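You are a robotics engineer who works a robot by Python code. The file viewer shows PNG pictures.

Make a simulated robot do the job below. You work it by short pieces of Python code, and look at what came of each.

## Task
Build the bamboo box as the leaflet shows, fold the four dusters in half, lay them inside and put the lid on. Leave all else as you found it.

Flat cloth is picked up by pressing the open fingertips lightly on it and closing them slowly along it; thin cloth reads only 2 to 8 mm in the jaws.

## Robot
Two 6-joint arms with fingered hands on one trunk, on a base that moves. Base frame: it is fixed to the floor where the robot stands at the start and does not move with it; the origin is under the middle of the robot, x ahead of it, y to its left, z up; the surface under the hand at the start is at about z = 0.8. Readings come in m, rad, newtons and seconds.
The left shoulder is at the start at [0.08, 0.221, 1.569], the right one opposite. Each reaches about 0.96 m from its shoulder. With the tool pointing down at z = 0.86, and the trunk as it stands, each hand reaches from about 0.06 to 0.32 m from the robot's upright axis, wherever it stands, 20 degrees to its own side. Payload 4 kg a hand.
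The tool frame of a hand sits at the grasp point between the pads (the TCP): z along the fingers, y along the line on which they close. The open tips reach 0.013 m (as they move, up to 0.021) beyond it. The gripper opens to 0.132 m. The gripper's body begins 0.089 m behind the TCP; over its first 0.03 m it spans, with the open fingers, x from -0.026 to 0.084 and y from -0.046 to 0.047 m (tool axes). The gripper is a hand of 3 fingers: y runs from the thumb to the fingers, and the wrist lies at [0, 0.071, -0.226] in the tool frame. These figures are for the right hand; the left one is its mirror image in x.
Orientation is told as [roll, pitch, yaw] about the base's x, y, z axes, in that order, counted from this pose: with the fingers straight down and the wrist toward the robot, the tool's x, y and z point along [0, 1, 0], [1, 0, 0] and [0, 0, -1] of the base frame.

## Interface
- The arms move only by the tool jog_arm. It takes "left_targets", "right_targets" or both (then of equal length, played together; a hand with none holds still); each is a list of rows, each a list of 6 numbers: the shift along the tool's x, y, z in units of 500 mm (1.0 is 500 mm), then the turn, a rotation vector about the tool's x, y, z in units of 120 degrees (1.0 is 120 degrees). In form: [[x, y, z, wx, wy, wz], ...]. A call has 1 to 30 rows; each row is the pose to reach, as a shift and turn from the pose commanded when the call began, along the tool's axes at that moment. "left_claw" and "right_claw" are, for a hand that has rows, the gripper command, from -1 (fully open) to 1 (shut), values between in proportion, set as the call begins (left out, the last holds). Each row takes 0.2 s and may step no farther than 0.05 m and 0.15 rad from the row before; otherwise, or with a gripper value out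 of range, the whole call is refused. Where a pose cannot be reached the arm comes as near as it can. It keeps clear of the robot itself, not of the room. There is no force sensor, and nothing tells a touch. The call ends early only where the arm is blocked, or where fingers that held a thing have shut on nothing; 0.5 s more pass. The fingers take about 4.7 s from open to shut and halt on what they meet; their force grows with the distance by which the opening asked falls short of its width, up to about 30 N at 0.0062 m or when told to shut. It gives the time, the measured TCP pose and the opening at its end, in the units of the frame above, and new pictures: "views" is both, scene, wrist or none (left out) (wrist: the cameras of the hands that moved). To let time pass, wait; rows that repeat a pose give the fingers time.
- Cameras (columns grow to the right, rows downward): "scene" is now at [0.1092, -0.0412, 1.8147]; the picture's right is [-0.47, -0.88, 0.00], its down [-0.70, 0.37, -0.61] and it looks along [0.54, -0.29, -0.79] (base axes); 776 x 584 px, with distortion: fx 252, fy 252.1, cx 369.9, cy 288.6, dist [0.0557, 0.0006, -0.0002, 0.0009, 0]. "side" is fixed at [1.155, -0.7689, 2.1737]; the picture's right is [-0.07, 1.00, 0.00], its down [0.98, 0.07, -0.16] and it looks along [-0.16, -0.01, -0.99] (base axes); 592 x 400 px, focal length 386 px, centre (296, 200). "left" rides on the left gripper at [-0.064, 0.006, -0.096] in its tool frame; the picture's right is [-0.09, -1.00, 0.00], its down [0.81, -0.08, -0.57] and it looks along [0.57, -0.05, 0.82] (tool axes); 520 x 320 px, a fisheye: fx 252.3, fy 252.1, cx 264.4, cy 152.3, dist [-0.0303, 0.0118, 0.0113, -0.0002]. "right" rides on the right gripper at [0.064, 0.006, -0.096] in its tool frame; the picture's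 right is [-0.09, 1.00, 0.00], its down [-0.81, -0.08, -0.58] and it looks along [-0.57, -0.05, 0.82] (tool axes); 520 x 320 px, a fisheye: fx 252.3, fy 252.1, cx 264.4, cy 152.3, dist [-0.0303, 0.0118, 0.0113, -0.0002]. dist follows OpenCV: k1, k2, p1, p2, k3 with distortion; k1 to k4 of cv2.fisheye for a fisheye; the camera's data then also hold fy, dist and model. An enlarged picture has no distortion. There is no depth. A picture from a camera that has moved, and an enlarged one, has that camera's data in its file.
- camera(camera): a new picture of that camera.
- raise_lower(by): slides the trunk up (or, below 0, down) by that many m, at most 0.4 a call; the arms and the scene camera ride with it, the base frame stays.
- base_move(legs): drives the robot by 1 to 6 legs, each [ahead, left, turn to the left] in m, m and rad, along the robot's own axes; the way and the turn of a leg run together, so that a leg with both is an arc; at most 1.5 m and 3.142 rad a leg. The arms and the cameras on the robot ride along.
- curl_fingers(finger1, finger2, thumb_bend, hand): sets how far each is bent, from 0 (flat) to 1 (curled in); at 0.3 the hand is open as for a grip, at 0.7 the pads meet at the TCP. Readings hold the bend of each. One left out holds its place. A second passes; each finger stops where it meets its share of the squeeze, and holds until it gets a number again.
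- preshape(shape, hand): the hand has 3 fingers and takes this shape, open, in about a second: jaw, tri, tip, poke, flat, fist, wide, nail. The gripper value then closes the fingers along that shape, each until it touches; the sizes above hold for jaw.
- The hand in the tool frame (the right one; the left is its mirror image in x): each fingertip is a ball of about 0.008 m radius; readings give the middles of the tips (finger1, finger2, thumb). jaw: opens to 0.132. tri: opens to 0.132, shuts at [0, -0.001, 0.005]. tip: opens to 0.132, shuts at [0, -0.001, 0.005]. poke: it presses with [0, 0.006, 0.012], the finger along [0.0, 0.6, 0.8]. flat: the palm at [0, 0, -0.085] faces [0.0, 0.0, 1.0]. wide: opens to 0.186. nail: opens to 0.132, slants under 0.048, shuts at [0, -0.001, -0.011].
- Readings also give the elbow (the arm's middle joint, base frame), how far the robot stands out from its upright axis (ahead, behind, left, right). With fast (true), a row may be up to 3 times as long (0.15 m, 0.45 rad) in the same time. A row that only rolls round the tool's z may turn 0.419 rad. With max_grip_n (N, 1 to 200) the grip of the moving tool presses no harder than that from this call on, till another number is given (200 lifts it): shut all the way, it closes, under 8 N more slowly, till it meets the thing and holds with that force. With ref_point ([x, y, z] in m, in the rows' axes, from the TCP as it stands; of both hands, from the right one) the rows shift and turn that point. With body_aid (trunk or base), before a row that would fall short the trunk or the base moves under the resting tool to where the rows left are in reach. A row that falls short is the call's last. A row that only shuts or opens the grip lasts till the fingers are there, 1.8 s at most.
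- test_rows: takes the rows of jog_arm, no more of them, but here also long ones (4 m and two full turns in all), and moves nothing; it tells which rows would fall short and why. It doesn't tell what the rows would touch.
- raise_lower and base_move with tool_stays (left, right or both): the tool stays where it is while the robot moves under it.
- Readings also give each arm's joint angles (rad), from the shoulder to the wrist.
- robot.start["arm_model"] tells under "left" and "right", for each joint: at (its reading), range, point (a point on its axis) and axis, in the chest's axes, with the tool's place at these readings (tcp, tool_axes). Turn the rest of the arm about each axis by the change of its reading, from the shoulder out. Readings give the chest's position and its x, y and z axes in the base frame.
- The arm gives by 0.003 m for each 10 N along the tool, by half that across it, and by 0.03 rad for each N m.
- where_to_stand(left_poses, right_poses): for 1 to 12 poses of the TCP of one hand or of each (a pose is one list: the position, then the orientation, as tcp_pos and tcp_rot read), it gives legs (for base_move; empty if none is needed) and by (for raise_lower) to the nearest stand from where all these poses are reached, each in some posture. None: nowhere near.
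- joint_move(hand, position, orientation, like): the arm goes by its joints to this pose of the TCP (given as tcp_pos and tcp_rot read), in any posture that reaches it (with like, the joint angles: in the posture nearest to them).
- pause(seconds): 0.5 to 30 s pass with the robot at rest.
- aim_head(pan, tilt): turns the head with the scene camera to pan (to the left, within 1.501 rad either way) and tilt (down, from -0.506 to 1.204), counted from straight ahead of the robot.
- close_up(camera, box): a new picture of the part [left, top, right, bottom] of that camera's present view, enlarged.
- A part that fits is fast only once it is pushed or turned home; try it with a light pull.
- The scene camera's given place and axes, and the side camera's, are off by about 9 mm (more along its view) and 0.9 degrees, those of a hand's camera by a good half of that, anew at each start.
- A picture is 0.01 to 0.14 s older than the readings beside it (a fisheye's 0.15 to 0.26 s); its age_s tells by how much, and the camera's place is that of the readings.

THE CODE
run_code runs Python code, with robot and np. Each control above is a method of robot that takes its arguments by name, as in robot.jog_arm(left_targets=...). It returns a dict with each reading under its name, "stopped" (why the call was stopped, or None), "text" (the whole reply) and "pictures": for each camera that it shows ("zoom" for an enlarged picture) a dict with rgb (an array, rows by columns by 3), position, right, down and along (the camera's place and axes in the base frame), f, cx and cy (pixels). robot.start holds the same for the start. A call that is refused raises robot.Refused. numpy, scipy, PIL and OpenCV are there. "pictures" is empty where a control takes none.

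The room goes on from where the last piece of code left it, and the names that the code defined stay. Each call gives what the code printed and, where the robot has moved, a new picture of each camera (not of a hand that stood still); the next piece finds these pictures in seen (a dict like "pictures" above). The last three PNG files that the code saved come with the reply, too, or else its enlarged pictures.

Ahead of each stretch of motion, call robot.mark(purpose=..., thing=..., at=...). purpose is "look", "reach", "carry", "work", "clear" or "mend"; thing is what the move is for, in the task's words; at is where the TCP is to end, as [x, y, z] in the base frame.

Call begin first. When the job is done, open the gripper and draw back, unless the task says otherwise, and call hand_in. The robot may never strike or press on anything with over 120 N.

Request:
begin()

```text
The code runs in /workdir/runs/start0.
time: 0.0
left_tcp_pos: [0.5685, -0.0114, 0.9477]
left_tcp_rot: [0.002, 0.0, -0.002]
left_gripper_width: 0.132
left_shape: jaw
left_bend: [0.3, 0.3, 0.3]
left_fingertips: [[-0.012, 0.0734, 0.0051], [0.0122, 0.0744, 0.0053], [0.0001, -0.0753, 0.0045]]
left_joint angles: [-0.394, 0.815, 0.0, 0.368, 0.257, -1.833, 0.375]
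left_elbow: [0.356, 0.106, 1.34]
right_tcp_pos: [0.5217, -0.4669, 0.9479]
right_tcp_rot: [0.002, 0.002, 0.0]
right_gripper_width: 0.132
right_shape: jaw
right_bend: [0.3, 0.3, 0.3]
right_fingertips: [[0.0123, 0.0739, 0.0056], [-0.0119, 0.0744, 0.0049], [-0.0001, -0.0746, 0.0042]]
right_joint angles: [0.449, 0.571, 0.0, 0.822, -0.314, -2.019, -0.492]
right_elbow: [0.291, -0.323, 1.274]
trunk travel left (down, up): [-0.821, 0.019]
robot x, y, heading: [-0.0039, 0.0008, 0.002]
stands out: [0.7, 0.29, 0.31, 0.52]
chest position: [0.0052, -0.0021, 1.5687]
chest axes: [[1.0, 0.0, -0.0033], [0.0, 1.0, 0.0014], [0.0033, -0.0014, 1.0]]
head pan, tilt: [-0.487, 0.909]
at 0 s; pictures: scene, right, left, side
```

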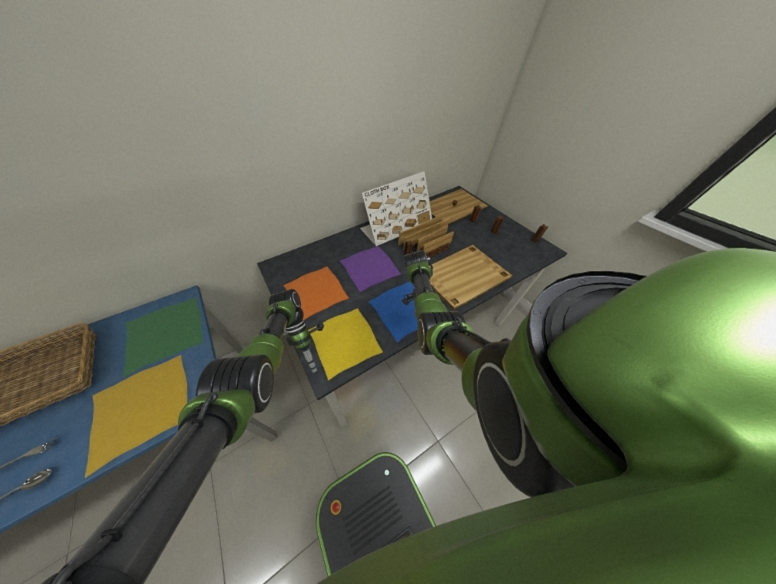

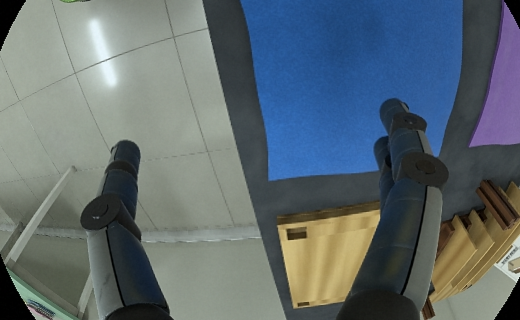

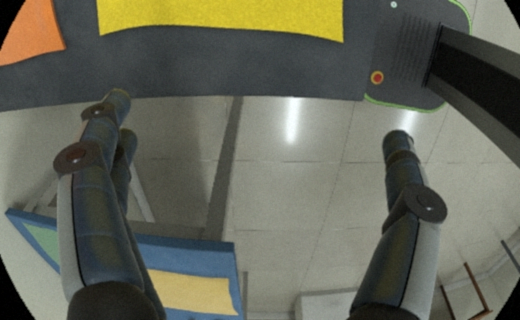

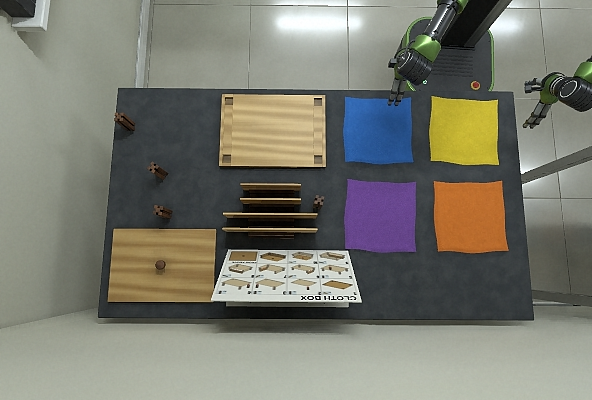

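```python
import numpy as np
from PIL import Image
print(robot.start.keys())
print(robot.start['arm_model'])
for k,v in robot.start['pictures'].items():
    print(k,{a:b for a,b in v.items() if a!='rgb'})
r=robot.close_up(camera='scene',box=[350,165,450,250]); Image.fromarray(r['pictures']['zoom']['rgb']).save('a.png')
print(r['text'])
r=robot.close_up(camera='side',box=[205,235,370,315]); Image.fromarray(r['pictures']['zoom']['rgb']).rotate(180).save('b.png')
r=robot.close_up(camera='side',box=[95,80,345,260]); Image.fromarray(r['pictures']['zoom']['rgb']).save('c.png')
```

```text
dict_keys(['stopped', 'text', 'time', 'left_tcp_pos', 'left_tcp_rot', 'left_gripper_width', 'left_shape', 'left_bend', 'left_fingertips', 'left_joint angles', 'left_elbow', 'right_tcp_pos', 'right_tcp_rot', 'right_gripper_width', 'right_shape', 'right_bend', 'right_fingertips', 'right_joint angles', 'right_elbow', 'trunk travel left (down, up)', 'robot x, y, heading', 'stands out', 'chest position', 'chest axes', 'head pan, tilt', 'pictures', 'arm_model'])
{'left': {'at': [-0.3941, 0.81594, 0.0, 0.36861, 0.25709, -1.8326, 0.37594], 'range': [[-1.8675, 1.8675], [-1.15192, 2.16421], [0.0, 0.0], [0.03491, 2.56563], [-2.86234, 2.86234], [-2.00713, 2.00713], [-3.00197, 3.00197]], 'point': [[0.0745, 0.2231, 0.1037], [0.0748, 0.2229, 0.0001], [0.1507, 0.1914, -0.0767], [0.3518, 0.1078, -0.2282], [0.4324, 0.0742, -0.3042], [0.6316, -0.0086, -0.3911], [0.5869, -0.0086, -0.445]], 'axis': [[-0.0033, 0.0014, 1.0], [-0.384, -0.9233, 0.0], [0.0, 0.0, 0.0], [-0.384, -0.9233, 0.0], [-0.8565, 0.3562, 0.3735], [-0.2837, -0.9295, 0.2358], [0.6382, 0.0005, 0.7698]], 'slides': [False, False, False, False, False, False, False], 'tcp': [0.5622, -0.0089, -0.6171], 'tool_axes': [[0.0012, 1.0, -0.0016], [1.0, -0.0012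, 0.0059], [0.0059, -0.0016, -1.0]]}, 'right': {'at': [0.44838, 0.5709, 0.0, 0.82257, -0.31364, -2.01865, -0.49288], 'range': [[-1.8675, 1.8675], [-1.15192, 2.16421], [0.0, 0.0], [0.03491, 2.56563], [-2.86234, 2.86234], [-2.00713, 2.00713], [-3.00197, 3.00197]], 'point': [[0.0745, -0.2186, 0.1043], [0.0748, -0.2187, 0.0007], [0.1299, -0.2452, -0.0938], [0.2872, -0.3208, -0.2935], [0.3784, -0.3647, -0.3498], [0.5848, -0.464, -0.39], [0.5401, -0.4641, -0.4439]], 'axis': [[0.0033, -0.0014, -1.0], [-0.4336, -0.9011, -0.0002], [0.0, 0.0, 0.0], [-0.4336, -0.9011, -0.0002], [0.8876, -0.427, -0.1729], [-0.3644, -0.8804, 0.3037], [-0.6385, -0.0012, -0.7696]], 'slides': [False, False, False, False, False, False, False], 'tcp': [0.5154, -0.4644, -0.616], 'tool_axes': [[0.0002, 1.0, -0.0018], [1.0, -0.0002, 0.0056], [0.0056, -0.0018, -1.0]]}}
scene {'position': array([ 0.1092, -0.0412,  1.8147]), 'right': array([-4.682e-01, -8.836e-01,  4.000e-04]), 'down': array([-0.6995,  0.3705, -0.6111]), 'along': array([ 0.5398, -0.2864, -0.7916]), 'f': 252.0, 'cx': 369.9, 'cy': 288.6, 'fy': 252.1, 'dist': array([ 0.0557,  0.0006, -0.0002,  0.0009,  0.    ]), 'model': 'radial', 'age_s': 0.05}
right {'position': array([ 0.5282, -0.404 ,  1.0444]), 'right': array([ 0.9955, -0.0945, -0.001 ]), 'down': array([-0.0767, -0.8144,  0.5752]), 'along': array([-0.0552, -0.5726, -0.818 ]), 'f': 252.3, 'cx': 264.4, 'cy': 152.3, 'fy': 252.1, 'dist': array([-0.0303,  0.0118,  0.0113, -0.0002]), 'model': 'fisheye', 'age_s': 0.209}
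left {'position': array([ 0.5741, -0.0759,  1.0422]), 'right': array([-9.959e-01, -9.010e-02,  5.000e-04]), 'down': array([-0.0734,  0.8146,  0.5754]), 'along': array([-0.0523,  0.5729, -0.8179]), 'f': 252.3, 'cx': 264.4, 'cy': 152.3, 'fy': 252.1, 'dist': array([-0.0303,  0.0118,  0.0113, -0.0002]), 'model': 'fisheye', 'age_s': 0.226}
side {'position': array([ 1.155 , -0.7689,  2.1737]), 'right': array([-0.0696,  0.9976,  0.    ]), 'down': array([ 0.9843,  0.0687, -0.1628]), 'along': array([-0.1625, -0.0113, -0.9867]), 'f': 385.5, 'cx': 296.0, 'cy': 200.0, 'age_s': 0.096}
6.98 times; it has an f, cx and cy of its own
at 0 s; pictures: a.png, b.png, c.png
```

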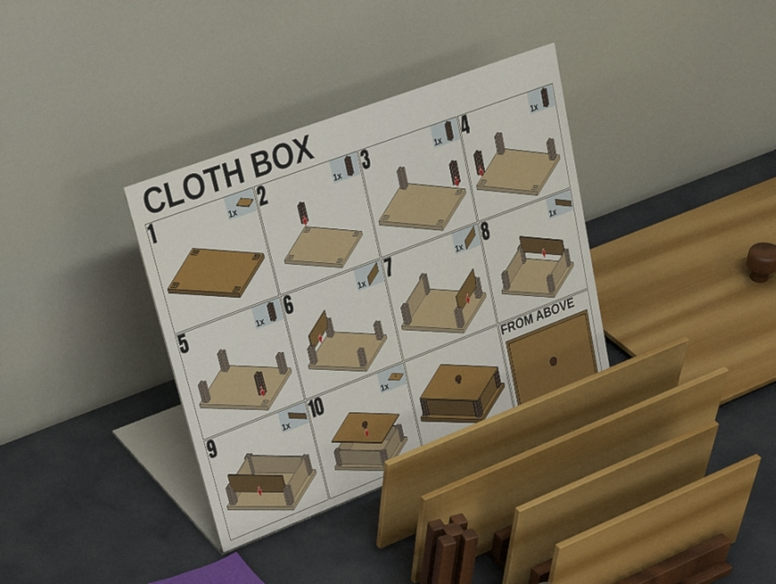

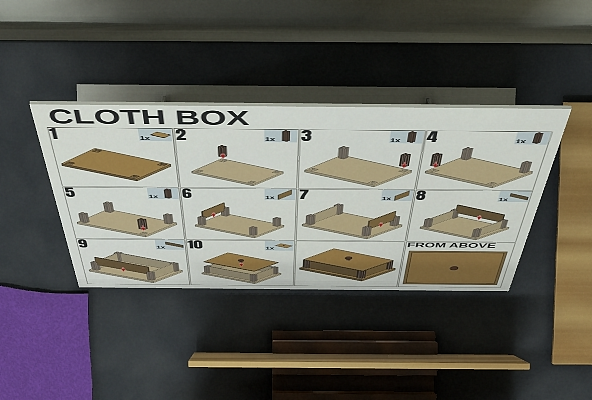

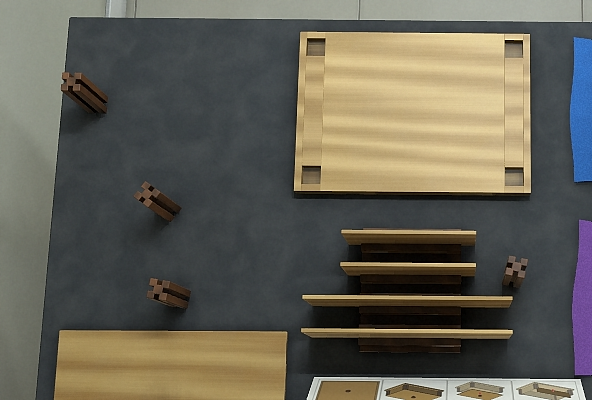

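```python
def zoom(cam,box,name=None,rot=0):
    r=robot.close_up(camera=cam,box=box); p=r['pictures']['zoom']
    if name: Image.fromarray(p['rgb']).rotate(rot).save(name)
    return p
z1=zoom('scene',[363,180,408,222],'a.png')
z2=zoom('scene',[390,172,435,214],'b.png')
z3=zoom('scene',[370,205,420,245],'c.png')
print(z1['f'],z1['rgb'].shape)
```

```text
3565.7 (584, 776, 3)
at 0 s; pictures: a.png, b.png, c.png
```

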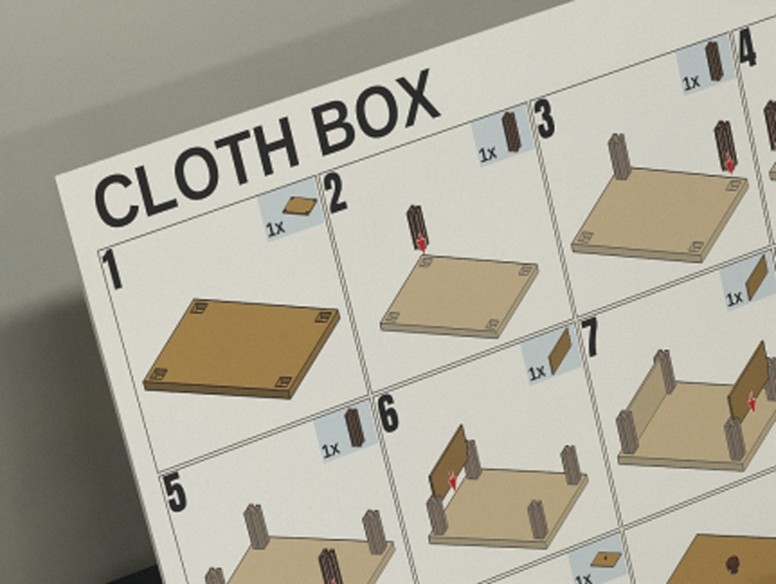

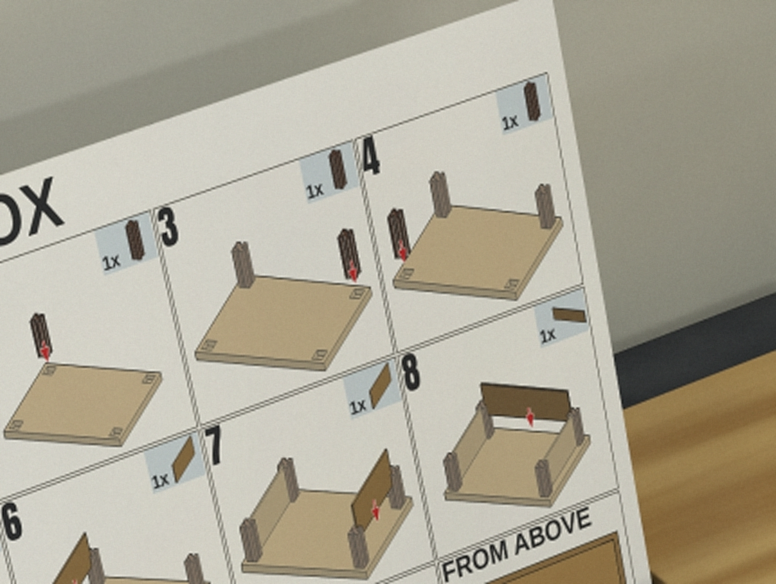

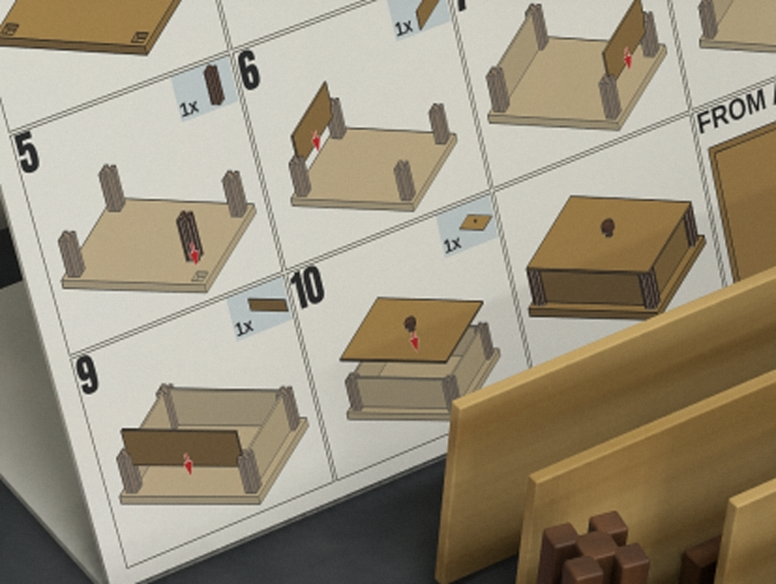

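```python
z1=zoom('side',[215,245,295,305],'a.png',180)
z2=zoom('side',[280,245,365,305],'b.png',180)
z3=zoom('side',[215,88,335,170],'c.png')
```

```text
at 0 s; pictures: a.png, b.png, c.png
```

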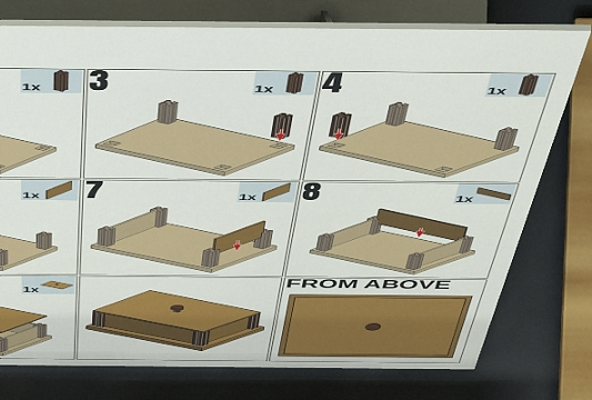

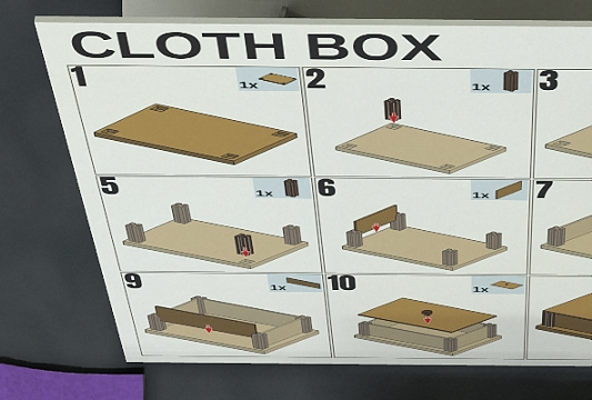

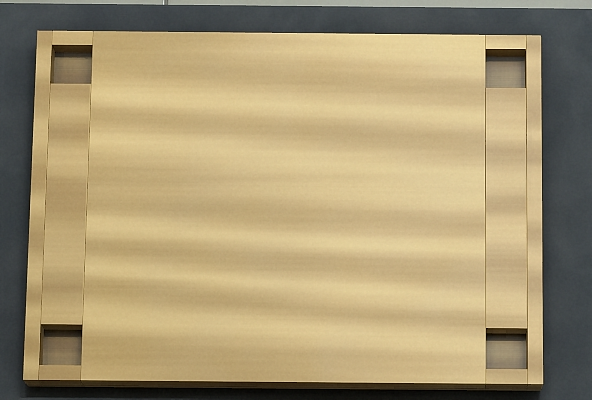

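```python
zA=zoom('side',[105,100,200,230],'a.png')
zB=zoom('side',[215,175,335,250],'b.png')
zC=zoom('scene',[385,190,555,310],'c.png')
```

```text
at 0 s; pictures: a.png, b.png, c.png
```

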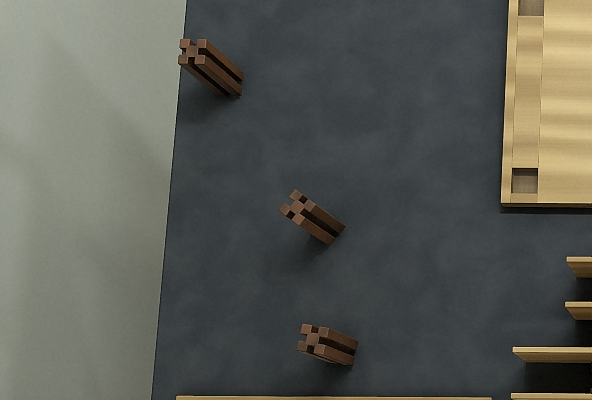

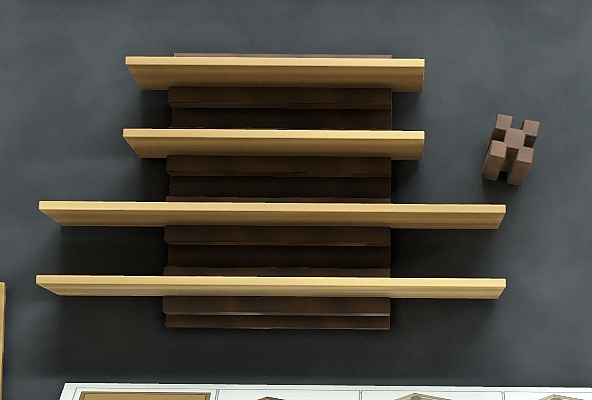

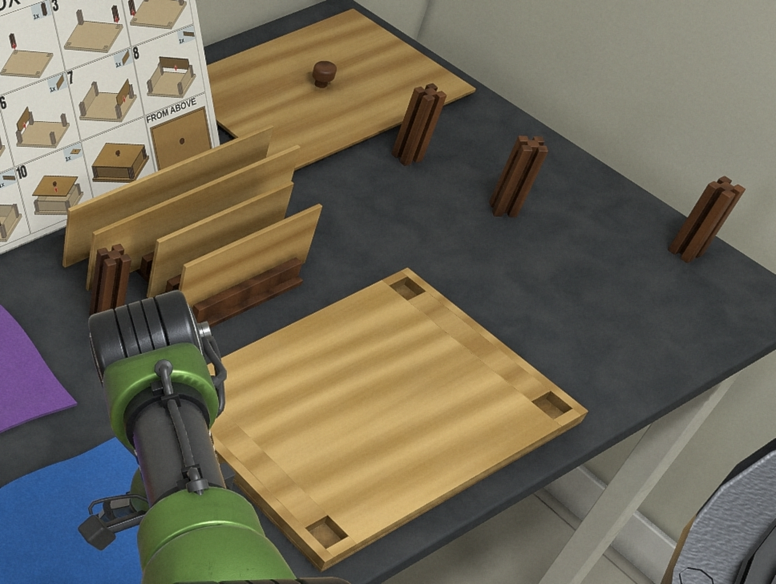

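```python
import cv2
from scipy.spatial.transform import Rotation as Rot
from scipy.optimize import least_squares
np.set_printoptions(precision=4,suppress=True,linewidth=160)
def camR(p): return np.array([p['right'],p['down'],p['along']]).T
def ray(p,u,v):
    fx=p['f']; fy=p.get('fy',fx)
    K=np.array([[fx,0,p['cx']],[0,fy,p['cy']],[0,0,1.]])
    pt=np.array([[[u,v]]],float)
    m=p.get('model')
    if m=='fisheye': xy=cv2.fisheye.undistortPoints(pt,K,np.array(p['dist'],float))[0,0]
    elif m=='radial': xy=cv2.undistortPoints(pt,K,np.array(p['dist'],float))[0,0]
    else: xy=np.array([(u-p['cx'])/fx,(v-p['cy'])/fy])
    d=camR(p)@np.array([xy[0],xy[1],1.]); return d/np.linalg.norm(d)
def proj(p,X):
    X=np.atleast_2d(np.array(X,float)); c=(X-p['position'])@np.linalg.inv(camR(p)).T
    fx=p['f']; fy=p.get('fy',fx)
    K=np.array([[fx,0,p['cx']],[0,fy,p['cy']],[0,0,1.]]); m=p.get('model')
    if m=='fisheye': o=cv2.fisheye.projectPoints(c[None],np.zeros(3),np.zeros(3),K,np.array(p['dist'],float))[0][0]
    elif m=='radial': o=cv2.projectPoints(c,np.zeros(3),np.zeros(3),K,np.array(p['dist'],float))[0][:,0]
    else: o=np.c_[fx*c[:,0]/c[:,2]+p['cx'],fy*c[:,1]/c[:,2]+p['cy']]
    return o
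def onz(p,u,v,z):
    d=ray(p,u,v); return p['position']+d*(z-p['position'][2])/d[2]
def tri(*obs):
    A=np.zeros((3,3)); b=np.zeros(3); L=[]
    for p,u,v in obs:
        d=ray(p,u,v); M=np.eye(3)-np.outer(d,d); A+=M; b+=M@p['position']; L.append((M,p['position']))
    X=np.linalg.solve(A,b); return X,[float(np.linalg.norm(M@(X-o))) for M,o in L]
S=robot.start['pictures']
def mont(ps,name,n=2):
    ims=[p['rgb'] if isinstance(p,dict) else p for p in ps]
    while len(ims)%n: ims.append(np.zeros_like(ims[0]))
    Image.fromarray(np.vstack([np.hstack(ims[i:i+n]) for i in range(0,len(ims),n)])).save(name)
pz=[zoom('side',[c[0]-22,c[1]-15,c[0]+22,c[1]+15]) for c in [(319,204),(162,212),(158,171),(124,122)]]
mont(pz,'a.png')
print([ (p['f'],p['cx'],p['cy']) for p in pz])
for nm,(u,v) in dict(bl=(37,31),br=(541,35),fl=(24,380),fr=(543,384)).items(): print(nm,onz(z3,u,v,0.815))
for a,b in [((37,31),(587,410)),((541,35),(322,567)),((24,380),(408,267))]:
    print(tri((z3,*a),(zC,*b)))
for u,v in [(118,88),(514,92),(98,318),(534,321)]: print(onz(S['side'],u,v,0.8))
```

```text
[(5140.2, -10.7, 146.7), (5140.2, 2082.7, 40.0), (5140.2, 2136.0, 586.7), (5140.2, 2589.3, 1240.0)]
bl [ 0.551  -1.0888  0.815 ]
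br [ 0.5273 -0.7031  0.815 ]
fl [ 0.8257 -1.0707  0.815 ]
fr [ 0.8019 -0.6858  0.815 ]
(array([ 0.537 , -1.0985,  0.7964]), [0.007027621923028796, 0.007027621923028623])
(array([ 0.5124, -0.7053,  0.7903]), [0.004725989051520696, 0.004725989051520878])
(array([ 0.8144, -1.0823,  0.794 ]), [0.008825060958814836, 0.008825060958814308])
[ 0.5462 -1.4882  0.8   ]
[0.4578 0.01   0.8   ]
[ 1.3863 -1.4351  0.8   ]
[1.292  0.0599 0.8   ]
at 0 s; pictures: a.png
```

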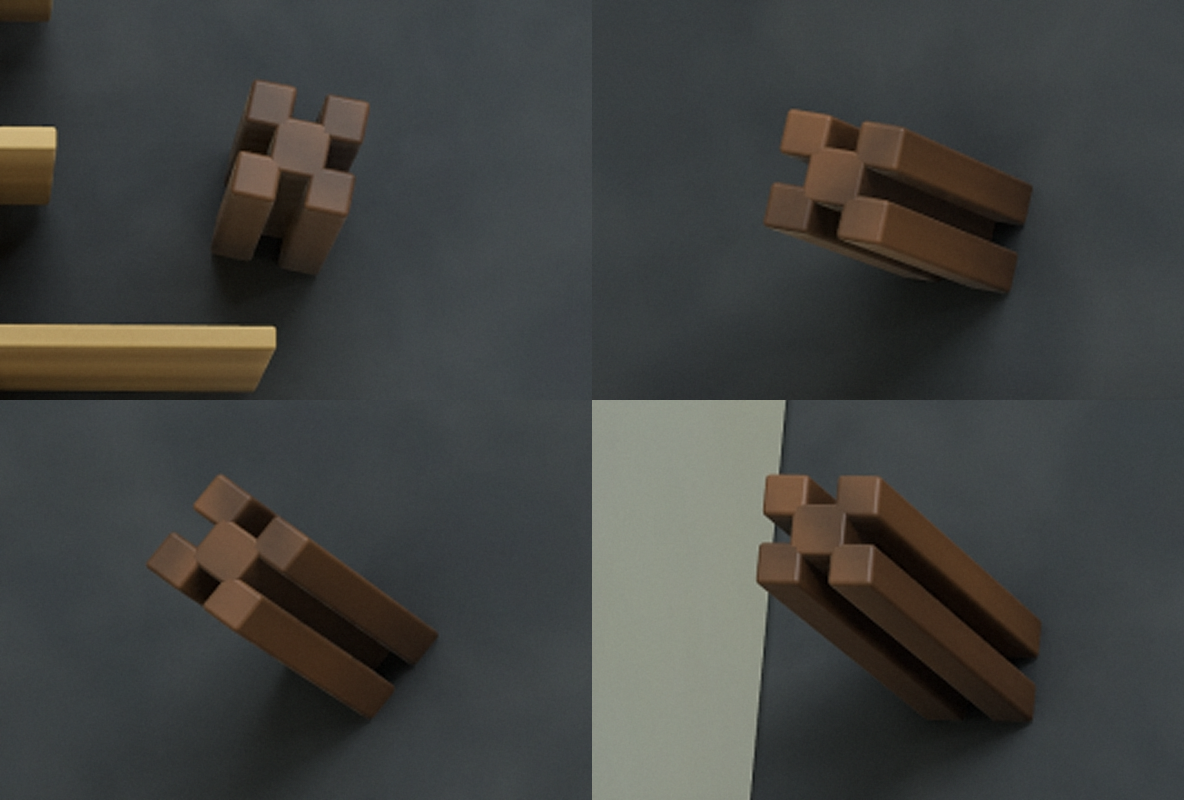

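```python
AM=robot.start['arm_model']
R0=np.array([[0,1,0],[1,0,0],[0,0,-1.]]).T
def rpy2R(r): return Rot.from_euler('xyz',r).as_matrix()@R0
def R2rpy(R): return Rot.from_matrix(R@R0.T).as_euler('xyz')
def Rz(a): return Rot.from_rotvec([0,0,a]).as_matrix()
def rod(a,t):
    K=np.array([[0,-a[2],a[1]],[a[2],0,-a[0]],[-a[1],a[0],0]]); return np.eye(3)+np.sin(t)*K+(1-np.cos(t))*K@K
IDX=[0,1,3,4,5,6]
AMn={}
for h in AM:
    m=AM[h]; AMn[h]=dict(at=np.array(m['at']),pt=np.array(m['point']),ax=np.array([np.array(a)/max(np.linalg.norm(a),1e-9) for a in m['axis']]),rng=np.array(m['range']),tcp=np.array(m['tcp']),R=Rot.from_matrix(np.array(m['tool_axes']).T).as_matrix())
def fk(h,q,full=False):
    m=AMn[h]; R=np.eye(3); t=np.zeros(3); P=[];A=[]
    for i in IDX:
        P.append(R@m['pt'][i]+t); A.append(R@m['ax'][i])
        Ri=rod(m['ax'][i],q[i]-m['at'][i]); t=t+R@(m['pt'][i]-Ri@m['pt'][i]); R=R@Ri
    p=R@m['tcp']+t; Rt=R@m['R']
    return (p,Rt,np.array(P),np.array(A)) if full else (p,Rt)
def ik(h,p,R,q0,it=60):
    m=AMn[h]; q=np.array(q0,float).copy()
    for k in range(it):
        pp,RR,P,A=fk(h,q,True)
        e=np.r_[p-pp,0.3*Rot.from_matrix(R@RR.T).as_rotvec()]
        if np.linalg.norm(e)<1e-4: break
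        J=np.vstack([np.cross(A,pp-P).T,0.3*A.T])
        dq=J.T@np.linalg.solve(J@J.T+1e-4*np.eye(6),e)
        dq*=min(1,0.4/max(abs(dq).max(),1e-9))
        q[IDX]+=dq; q=np.clip(q,m['rng'][:,0],m['rng'][:,1])
    return q,np.linalg.norm(e)
def margin(h,q):
    r=AMn[h]['rng']; return min(min(q[i]-r[i,0],r[i,1]-q[i]) for i in IDX)
def tochest(p,R,st):
    x,y,hd,cz=st; Rc=Rz(hd); return Rc.T@(np.array(p)-np.array([x,y,cz]))-np.array([0.009,-0.003,0]),Rc.T@R
import time
t0=time.time()
for cz in [1.5,1.4,1.3,1.2]:
  print('chest z',cz)
  for yaw in [-150,-120,-90,-45,0,45,90,120,150,175]:
    row=''
    for x in np.arange(0.2,1.01,0.05):
        q=AMn['right']['at']
        for s in np.linspace(0.25,1,4):
            p=np.array([0.52+(x-0.52)*s,-0.46+(0.46-0.22)*s,0.95+(0.88-0.95)*s])
            pc,Rc=tochest(p,rpy2R([0,0,np.radians(yaw)*s]),(0,0,0,1.569+(cz-1.569)*s))
            q,e=ik('right',pc,Rc,q,20)
        row+=' %4.2f'%margin('right',q) if e<1e-3 else '  -- '
    print('%5d'%yaw,row)
print(np.arange(0.2,1.01,0.05),time.time()-t0)
```

```text
chest z 1.5
 -150  0.29 0.42 0.47 0.55 0.63 0.60 0.58 0.57 0.58 0.61 0.66  --   --   --   --   --   -- 
 -120  0.39 0.45 0.52 0.60 0.60 0.61 0.63 0.66 0.71 0.78 0.60  --   --   --   --   --   -- 
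  -90  0.19 0.22 0.24 0.24 0.26 0.28 0.31 0.35 0.41 0.52  --   --   --   --   --   --   -- 
  -45   --   --   --   --   --   --   --   --  0.10  --   --   --   --   --   --   --   -- 
    0   --   --   --   --   --   --   --   --  0.02  --   --   --   --   --   --   --   -- 
   45   --   --   --   --   --   --   --   --  0.10  --   --   --   --   --   --   --   -- 
   90  0.17 0.21 0.22 0.23 0.25 0.27 0.30 0.34 0.41 0.51  --   --   --   --   --   --   -- 
  120  0.40 0.46 0.52 0.59 0.59 0.60 0.62 0.66 0.70 0.78 0.60  --   --   --   --   --   -- 
  150  0.30 0.42 0.47 0.55 0.64 0.61 0.59 0.59 0.59 0.62 0.67  --   --   --   --   --   -- 
  175  0.25 0.13 0.07 0.03 0.02 0.01 0.00  --  0.00 0.00 0.01 0.05  --   --   --   --   -- 
chest z 1.4
 -150  0.07 0.11 0.18 0.26 0.36 0.47 0.45 0.45 0.46 0.47 0.50 0.55 0.32  --   --   --   -- 
 -120  0.10 0.15 0.23 0.32 0.37 0.38 0.40 0.43 0.48 0.54 0.62 0.67  --   --   --   --   -- 
  -90   --  0.00 0.01 0.02 0.03 0.06 0.09 0.13 0.19 0.26 0.37  --   --   --   --   --   -- 
  -45   --   --   --   --   --   --   --   --   --   --   --   --   --   --   --   --   -- 
    0   --   --   --   --   --   --   --   --   --   --   --   --   --   --   --   --   -- 
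   45   --   --   --   --   --   --   --   --   --   --   --   --   --   --   --   --   -- 
   90   --   --  0.00 0.01 0.03 0.05 0.08 0.12 0.18 0.26 0.37  --   --   --   --   --   -- 
  120  0.10 0.16 0.23 0.32 0.36 0.37 0.39 0.43 0.47 0.54 0.62 0.67  --   --   --   --   -- 
  150  0.07 0.11 0.18 0.26 0.36 0.47 0.46 0.46 0.47 0.48 0.51 0.56 0.31  --   --   --   -- 
  175  0.06 0.07 0.02 0.00  --   --   --   --   --   --   --   --  0.01  --   --   --   -- 
chest z 1.3
 -150   --   --   --  0.02 0.14 0.27 0.34 0.34 0.35 0.37 0.40 0.43 0.49  --   --   --   -- 
 -120   --   --   --  0.09 0.11 0.14 0.17 0.21 0.26 0.33 0.41 0.52 0.52  --   --   --   -- 
  -90   --   --   --   --   --   --   --   --   --  0.06 0.16 0.30  --   --   --   --   -- 
  -45   --   --   --   --   --   --   --   --   --   --   --   --   --   --   --   --   -- 
    0   --   --   --   --   --   --   --   --   --   --   --   --   --   --   --   --   -- 
   45   --   --   --   --   --   --   --   --   --   --   --   --   --   --   --   --   -- 
   90   --   --   --   --   --   --   --   --   --  0.06 0.15 0.30  --   --   --   --   -- 
  120   --   --   --  0.09 0.11 0.13 0.16 0.20 0.26 0.32 0.41 0.52 0.51  --   --   --   -- 
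  150   --   --   --  0.02 0.14 0.27 0.35 0.35 0.36 0.38 0.40 0.44 0.50  --   --   --   -- 
  175   --   --   --   --   --   --   --   --   --   --   --   --   --   --   --   --   -- 
chest z 1.2
 -150   --   --   --   --   --  0.05 0.10 0.16 0.23 0.28 0.31 0.35 0.40 0.49  --   --   -- 
 -120   --   --   --   --   --   --   --  0.00 0.07 0.14 0.23 0.33 0.49  --   --   --   -- 
  -90   --   --   --   --   --   --   --   --   --   --   --  0.11  --   --   --   --   -- 
  -45   --   --   --   --   --   --   --   --   --   --   --   --   --   --   --   --   -- 
    0   --   --   --   --   --   --   --   --   --   --   --   --   --   --   --   --   -- 
   45   --   --   --   --   --   --   --   --   --   --   --   --   --   --   --   --   -- 
   90   --   --   --   --   --   --   --   --   --   --   --  0.11  --   --   --   --   -- 
  120   --   --   --   --   --   --   --   --  0.06 0.14 0.22 0.33 0.48  --   --   --   -- 
  150   --   --   --   --   --  0.05 0.10 0.16 0.23 0.29 0.32 0.36 0.41 0.49  --   --   -- 
  175   --   --   --   --   --   --   --   --   --   --   --   --   --   --   --   --   -- 
[0.2  0.25 0.3  0.35 0.4  0.45 0.5  0.55 0.6  0.65 0.7  0.75 0.8  0.85 0.9  0.95 1.  ] 8.284671545028687
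at 0 s; pictures: none, as the robot has not moved
```

```python
za=zoom('side',[370,0,592,150],'a.png')
zb=zoom('scene',[290,230,590,460],'b.png')
zc=zoom('left',[300,0,520,150],'c.png')
for z in [0.2,0.3]:
    print(z,[onz(S['side'],u,v,z) for u,v in [(400,50),(494,50),(450,16),(455,45),(476,86)]])
print(tri((S['side'],476,86),(S['scene'],336,507),(S['left'],377,77)))
print(onz(S['scene'],341,425,0),onz(S['scene'],497,324,0))
print(robot.where_to_stand(right_poses=[[1.18,-1.24,0.83,0,0,-2.6]])['text'])
print(robot.where_to_stand(right_poses=[[0.98,-1.27,0.88,0,0,-1.57],[0.67,-1.43,0.88,0,0,-1.57],[0.8,-1.05,0.88,0,0,-1.57]])['text'])
```

```text
0.2 [array([-0.0512, -0.2749,  0.2   ]), array([-0.0874,  0.245 ,  0.2   ]), array([-0.2783,  0.0007,  0.2   ]), array([-0.1025,  0.0292,  0.2   ]), array([0.1328, 0.1442, 0.2   ])]
0.3 [array([ 0.01  , -0.2999,  0.3   ]), array([-0.0245,  0.1937,  0.3   ]), array([-0.2057, -0.0383,  0.3   ]), array([-0.0388, -0.0112,  0.3   ]), array([0.1846, 0.0979, 0.3   ])]
(array([0.135 , 0.1355, 0.2045]), [0.006126377243604717, 0.007793063703756705, 0.003271264336065153])
[ 0.467  -0.0236  0.    ] [ 0.5456 -1.437   0.    ]
legs: [[0.525, -0.825, 0.0]]
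by: -0.4
legs: [[0.45, -1.05, 0.0]]
by: 0.0
at 0 s; pictures: scene, side, a.png, b.png, c.png
```

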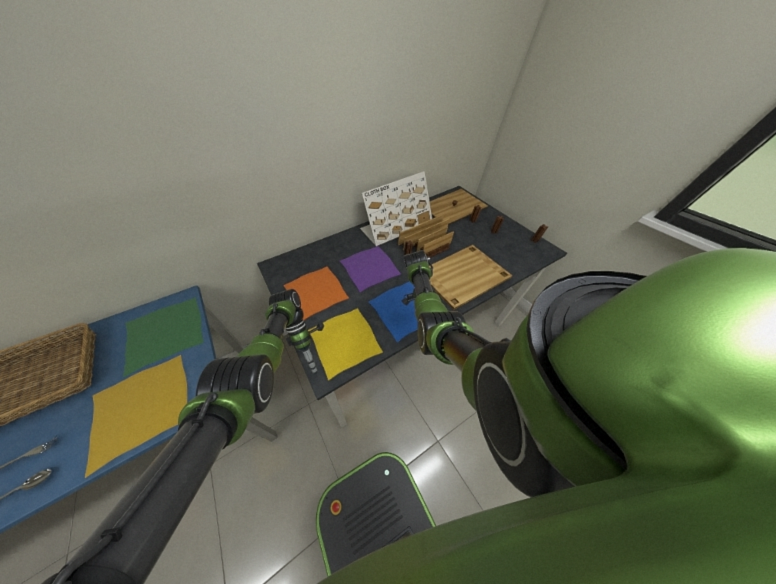

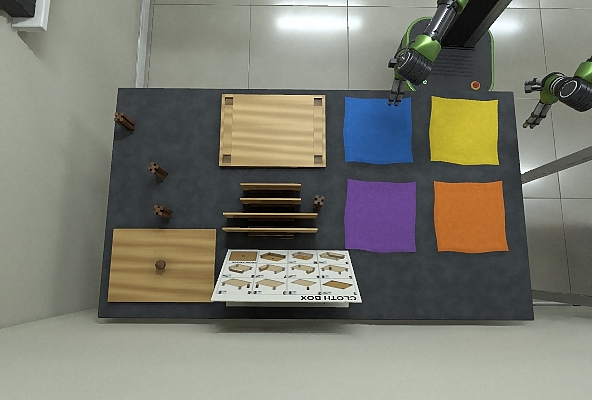

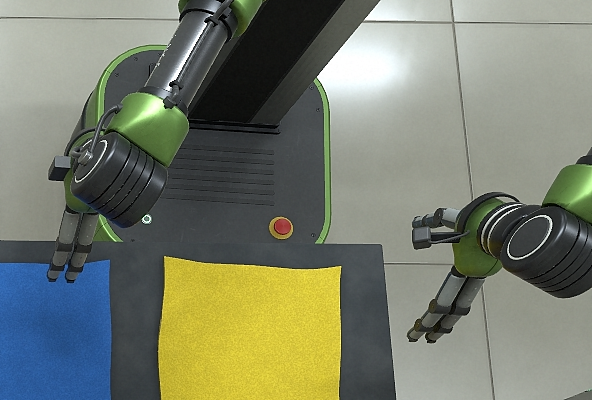

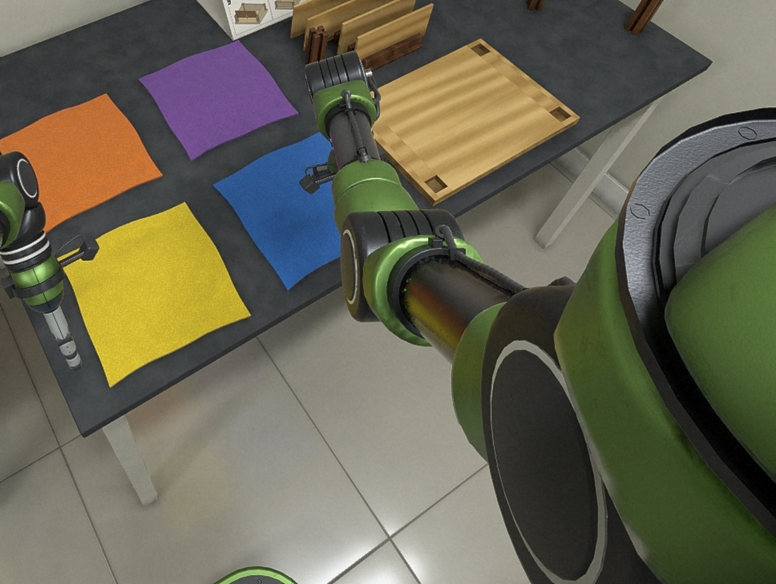

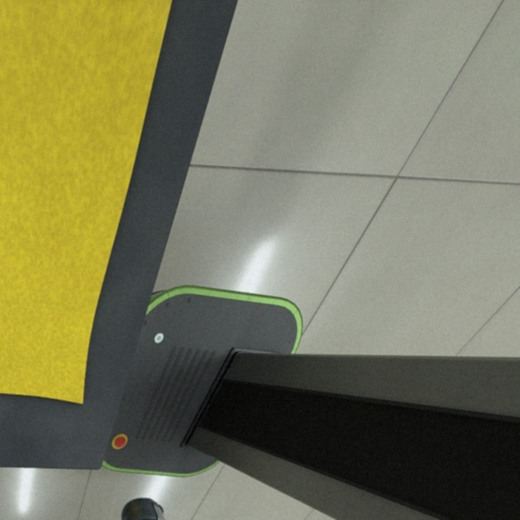

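```python
print('P4 top',tri((pz[3],226,130),(zC,726,183)))
print('P3 top',tri((pz[2],228,151),(zC,534,142)))
print('P2 top',tri((pz[1],241,177),(zC,429,91)))
print('P1 top',tri((pz[0],300,147),(zC,114,253)))
print('short1',tri((zB,126,60),(zC,321,206)),tri((zB,424,63),(zC,184,264)))
print('short2',tri((zB,123,132),(zC,292,183)),tri((zB,424,135),(zC,157,239)))
print('long1',tri((zB,39,204),(zC,299,147)),tri((zB,505,209),(zC,92,233)))
print('long2',tri((zB,36,279),(zC,273,127)),tri((zB,506,283),(zC,68,208)))
print('knob',tri((S['side'],160,265),(zC,324,68)))
print('leaflet',tri((S['side'],362,302),(S['scene'],362.5,189)),tri((S['side'],211,301),(S['scene'],425.5,172)),tri((S['side'],347,251),(S['scene'],376,246)))
print('table',tri((S['side'],514,92),(S['scene'],317,400)),tri((S['side'],118,88),(S['scene'],567,254)),tri((S['side'],534,321),(S['scene'],258,263)))
print('wall',onz(S['side'],149,40,0),onz(S['side'],148,85,0))
keep0=[zoom('scene',b) for b in ([420,235,520,310],[390,205,470,265],[460,195,560,270],[280,240,440,385])]
mont(keep0,'a.png')
```

```text
P4 top (array([ 0.6841, -1.4324,  0.8846]), [0.007741668552956109, 0.007741668552956317])
P3 top (array([ 0.8563, -1.291 ,  0.8805]), [0.008561468123400669, 0.008561468123400626])
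P2 top (array([ 1.0043, -1.2553,  0.8769]), [0.007580982249022145, 0.0075809822490217945])
P1 top (array([ 0.9322, -0.7107,  0.8813]), [0.007482628737220664, 0.007482628737220568])
short1 (array([ 0.8932, -0.9847,  0.8714]), [0.007962902597175263, 0.007962902597175397]) (array([ 0.8828, -0.7759,  0.876 ]), [0.006860579339948329, 0.0068605793399484066])
short2 (array([ 0.9444, -0.9818,  0.871 ]), [0.007638226138990955, 0.00763822613899109]) (array([ 0.9333, -0.7728,  0.8759]), [0.007209992650713553, 0.0072099926507135535])
long1 (array([ 0.9983, -1.0356,  0.8697]), [0.008078751964153912, 0.008078751964153983]) (array([ 0.9809, -0.7135,  0.8729]), [0.006940434494013902, 0.0069404344940137185])
long2 (array([ 1.0495, -1.0336,  0.8677]), [0.00898874004333476, 0.00898874004333464]) (array([ 1.0315, -0.7105,  0.8747]), [0.0077649953018456615, 0.0077649953018455575])
knob (array([ 1.1871, -1.2508,  0.8061]), [0.009210899533316032, 0.009210899533315706])
leaflet (array([ 1.2423, -0.5859,  1.0638]), [0.009920794951326502, 0.009920794951326488]) (array([ 1.2698, -1.0162,  1.0322]), [0.013313065049761732, 0.013313065049761956]) (array([ 1.0929, -0.5953,  0.7726]), [0.008053188289887476, 0.008053188289887542])
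table (array([0.44  , 0.0217, 0.7697]), [0.005822627793820114, 0.005822627793820046]) (array([ 0.5241, -1.5132,  0.765 ]), [0.007744335287333334, 0.007744335287333261]) (array([1.2888, 0.0628, 0.7705]), [0.013902068347558827, 0.013902068347558817])
wall [-0.1327 -1.7627  0.    ] [ 0.16 -1.73  0.  ]
at 0 s; pictures: a.png
```

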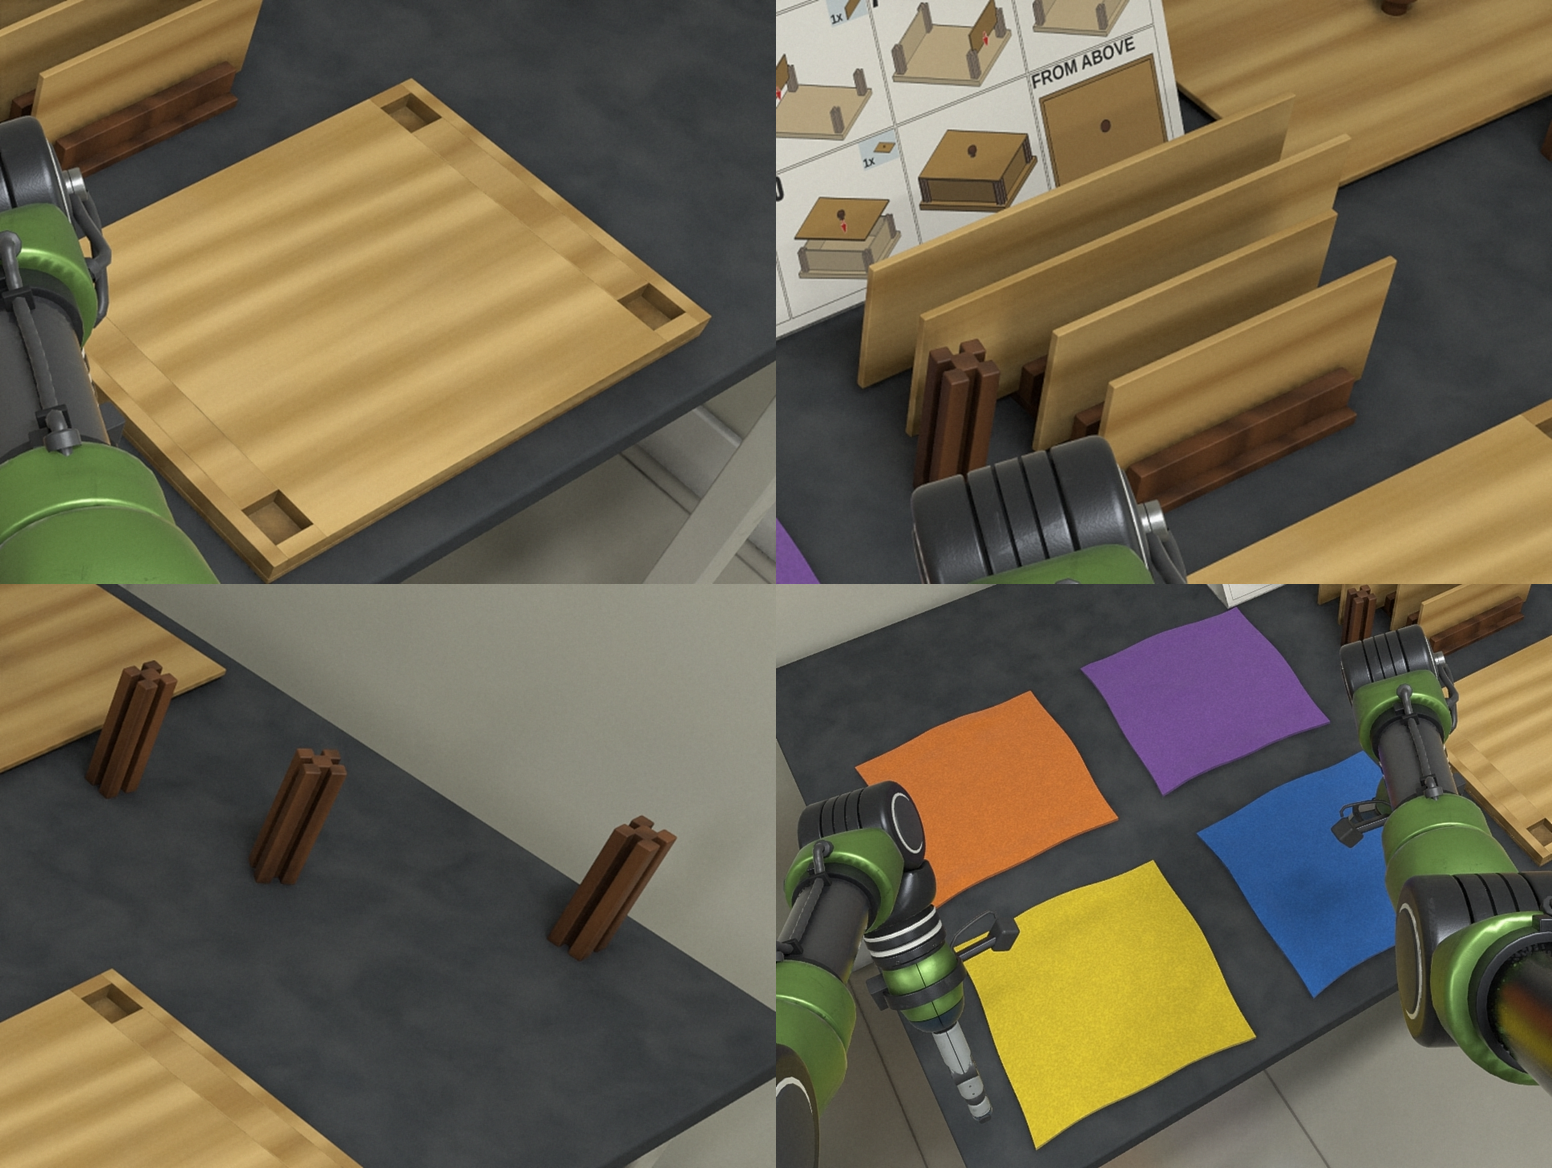

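```python
hR1=zoom('right',[255,165,395,320]); hR2=zoom('right',[400,100,520,260]); hL1=zoom('left',[40,0,200,100]); hL2=zoom('left',[290,0,420,110])
print([p['rgb'].shape for p in (hR1,hR2,hL1,hL2)])
mont([hR1,hR2,hL1,hL2],'a.png')
sD=[zoom('side',b) for b in ([335,85,425,170],[420,85,520,170],[335,172,425,260],[420,172,520,260])]
mont(sD,'b.png')
```

```text
[(520, 520, 3), (520, 520, 3), (520, 520, 3), (520, 520, 3)]
at 0 s; pictures: a.png, b.png
```

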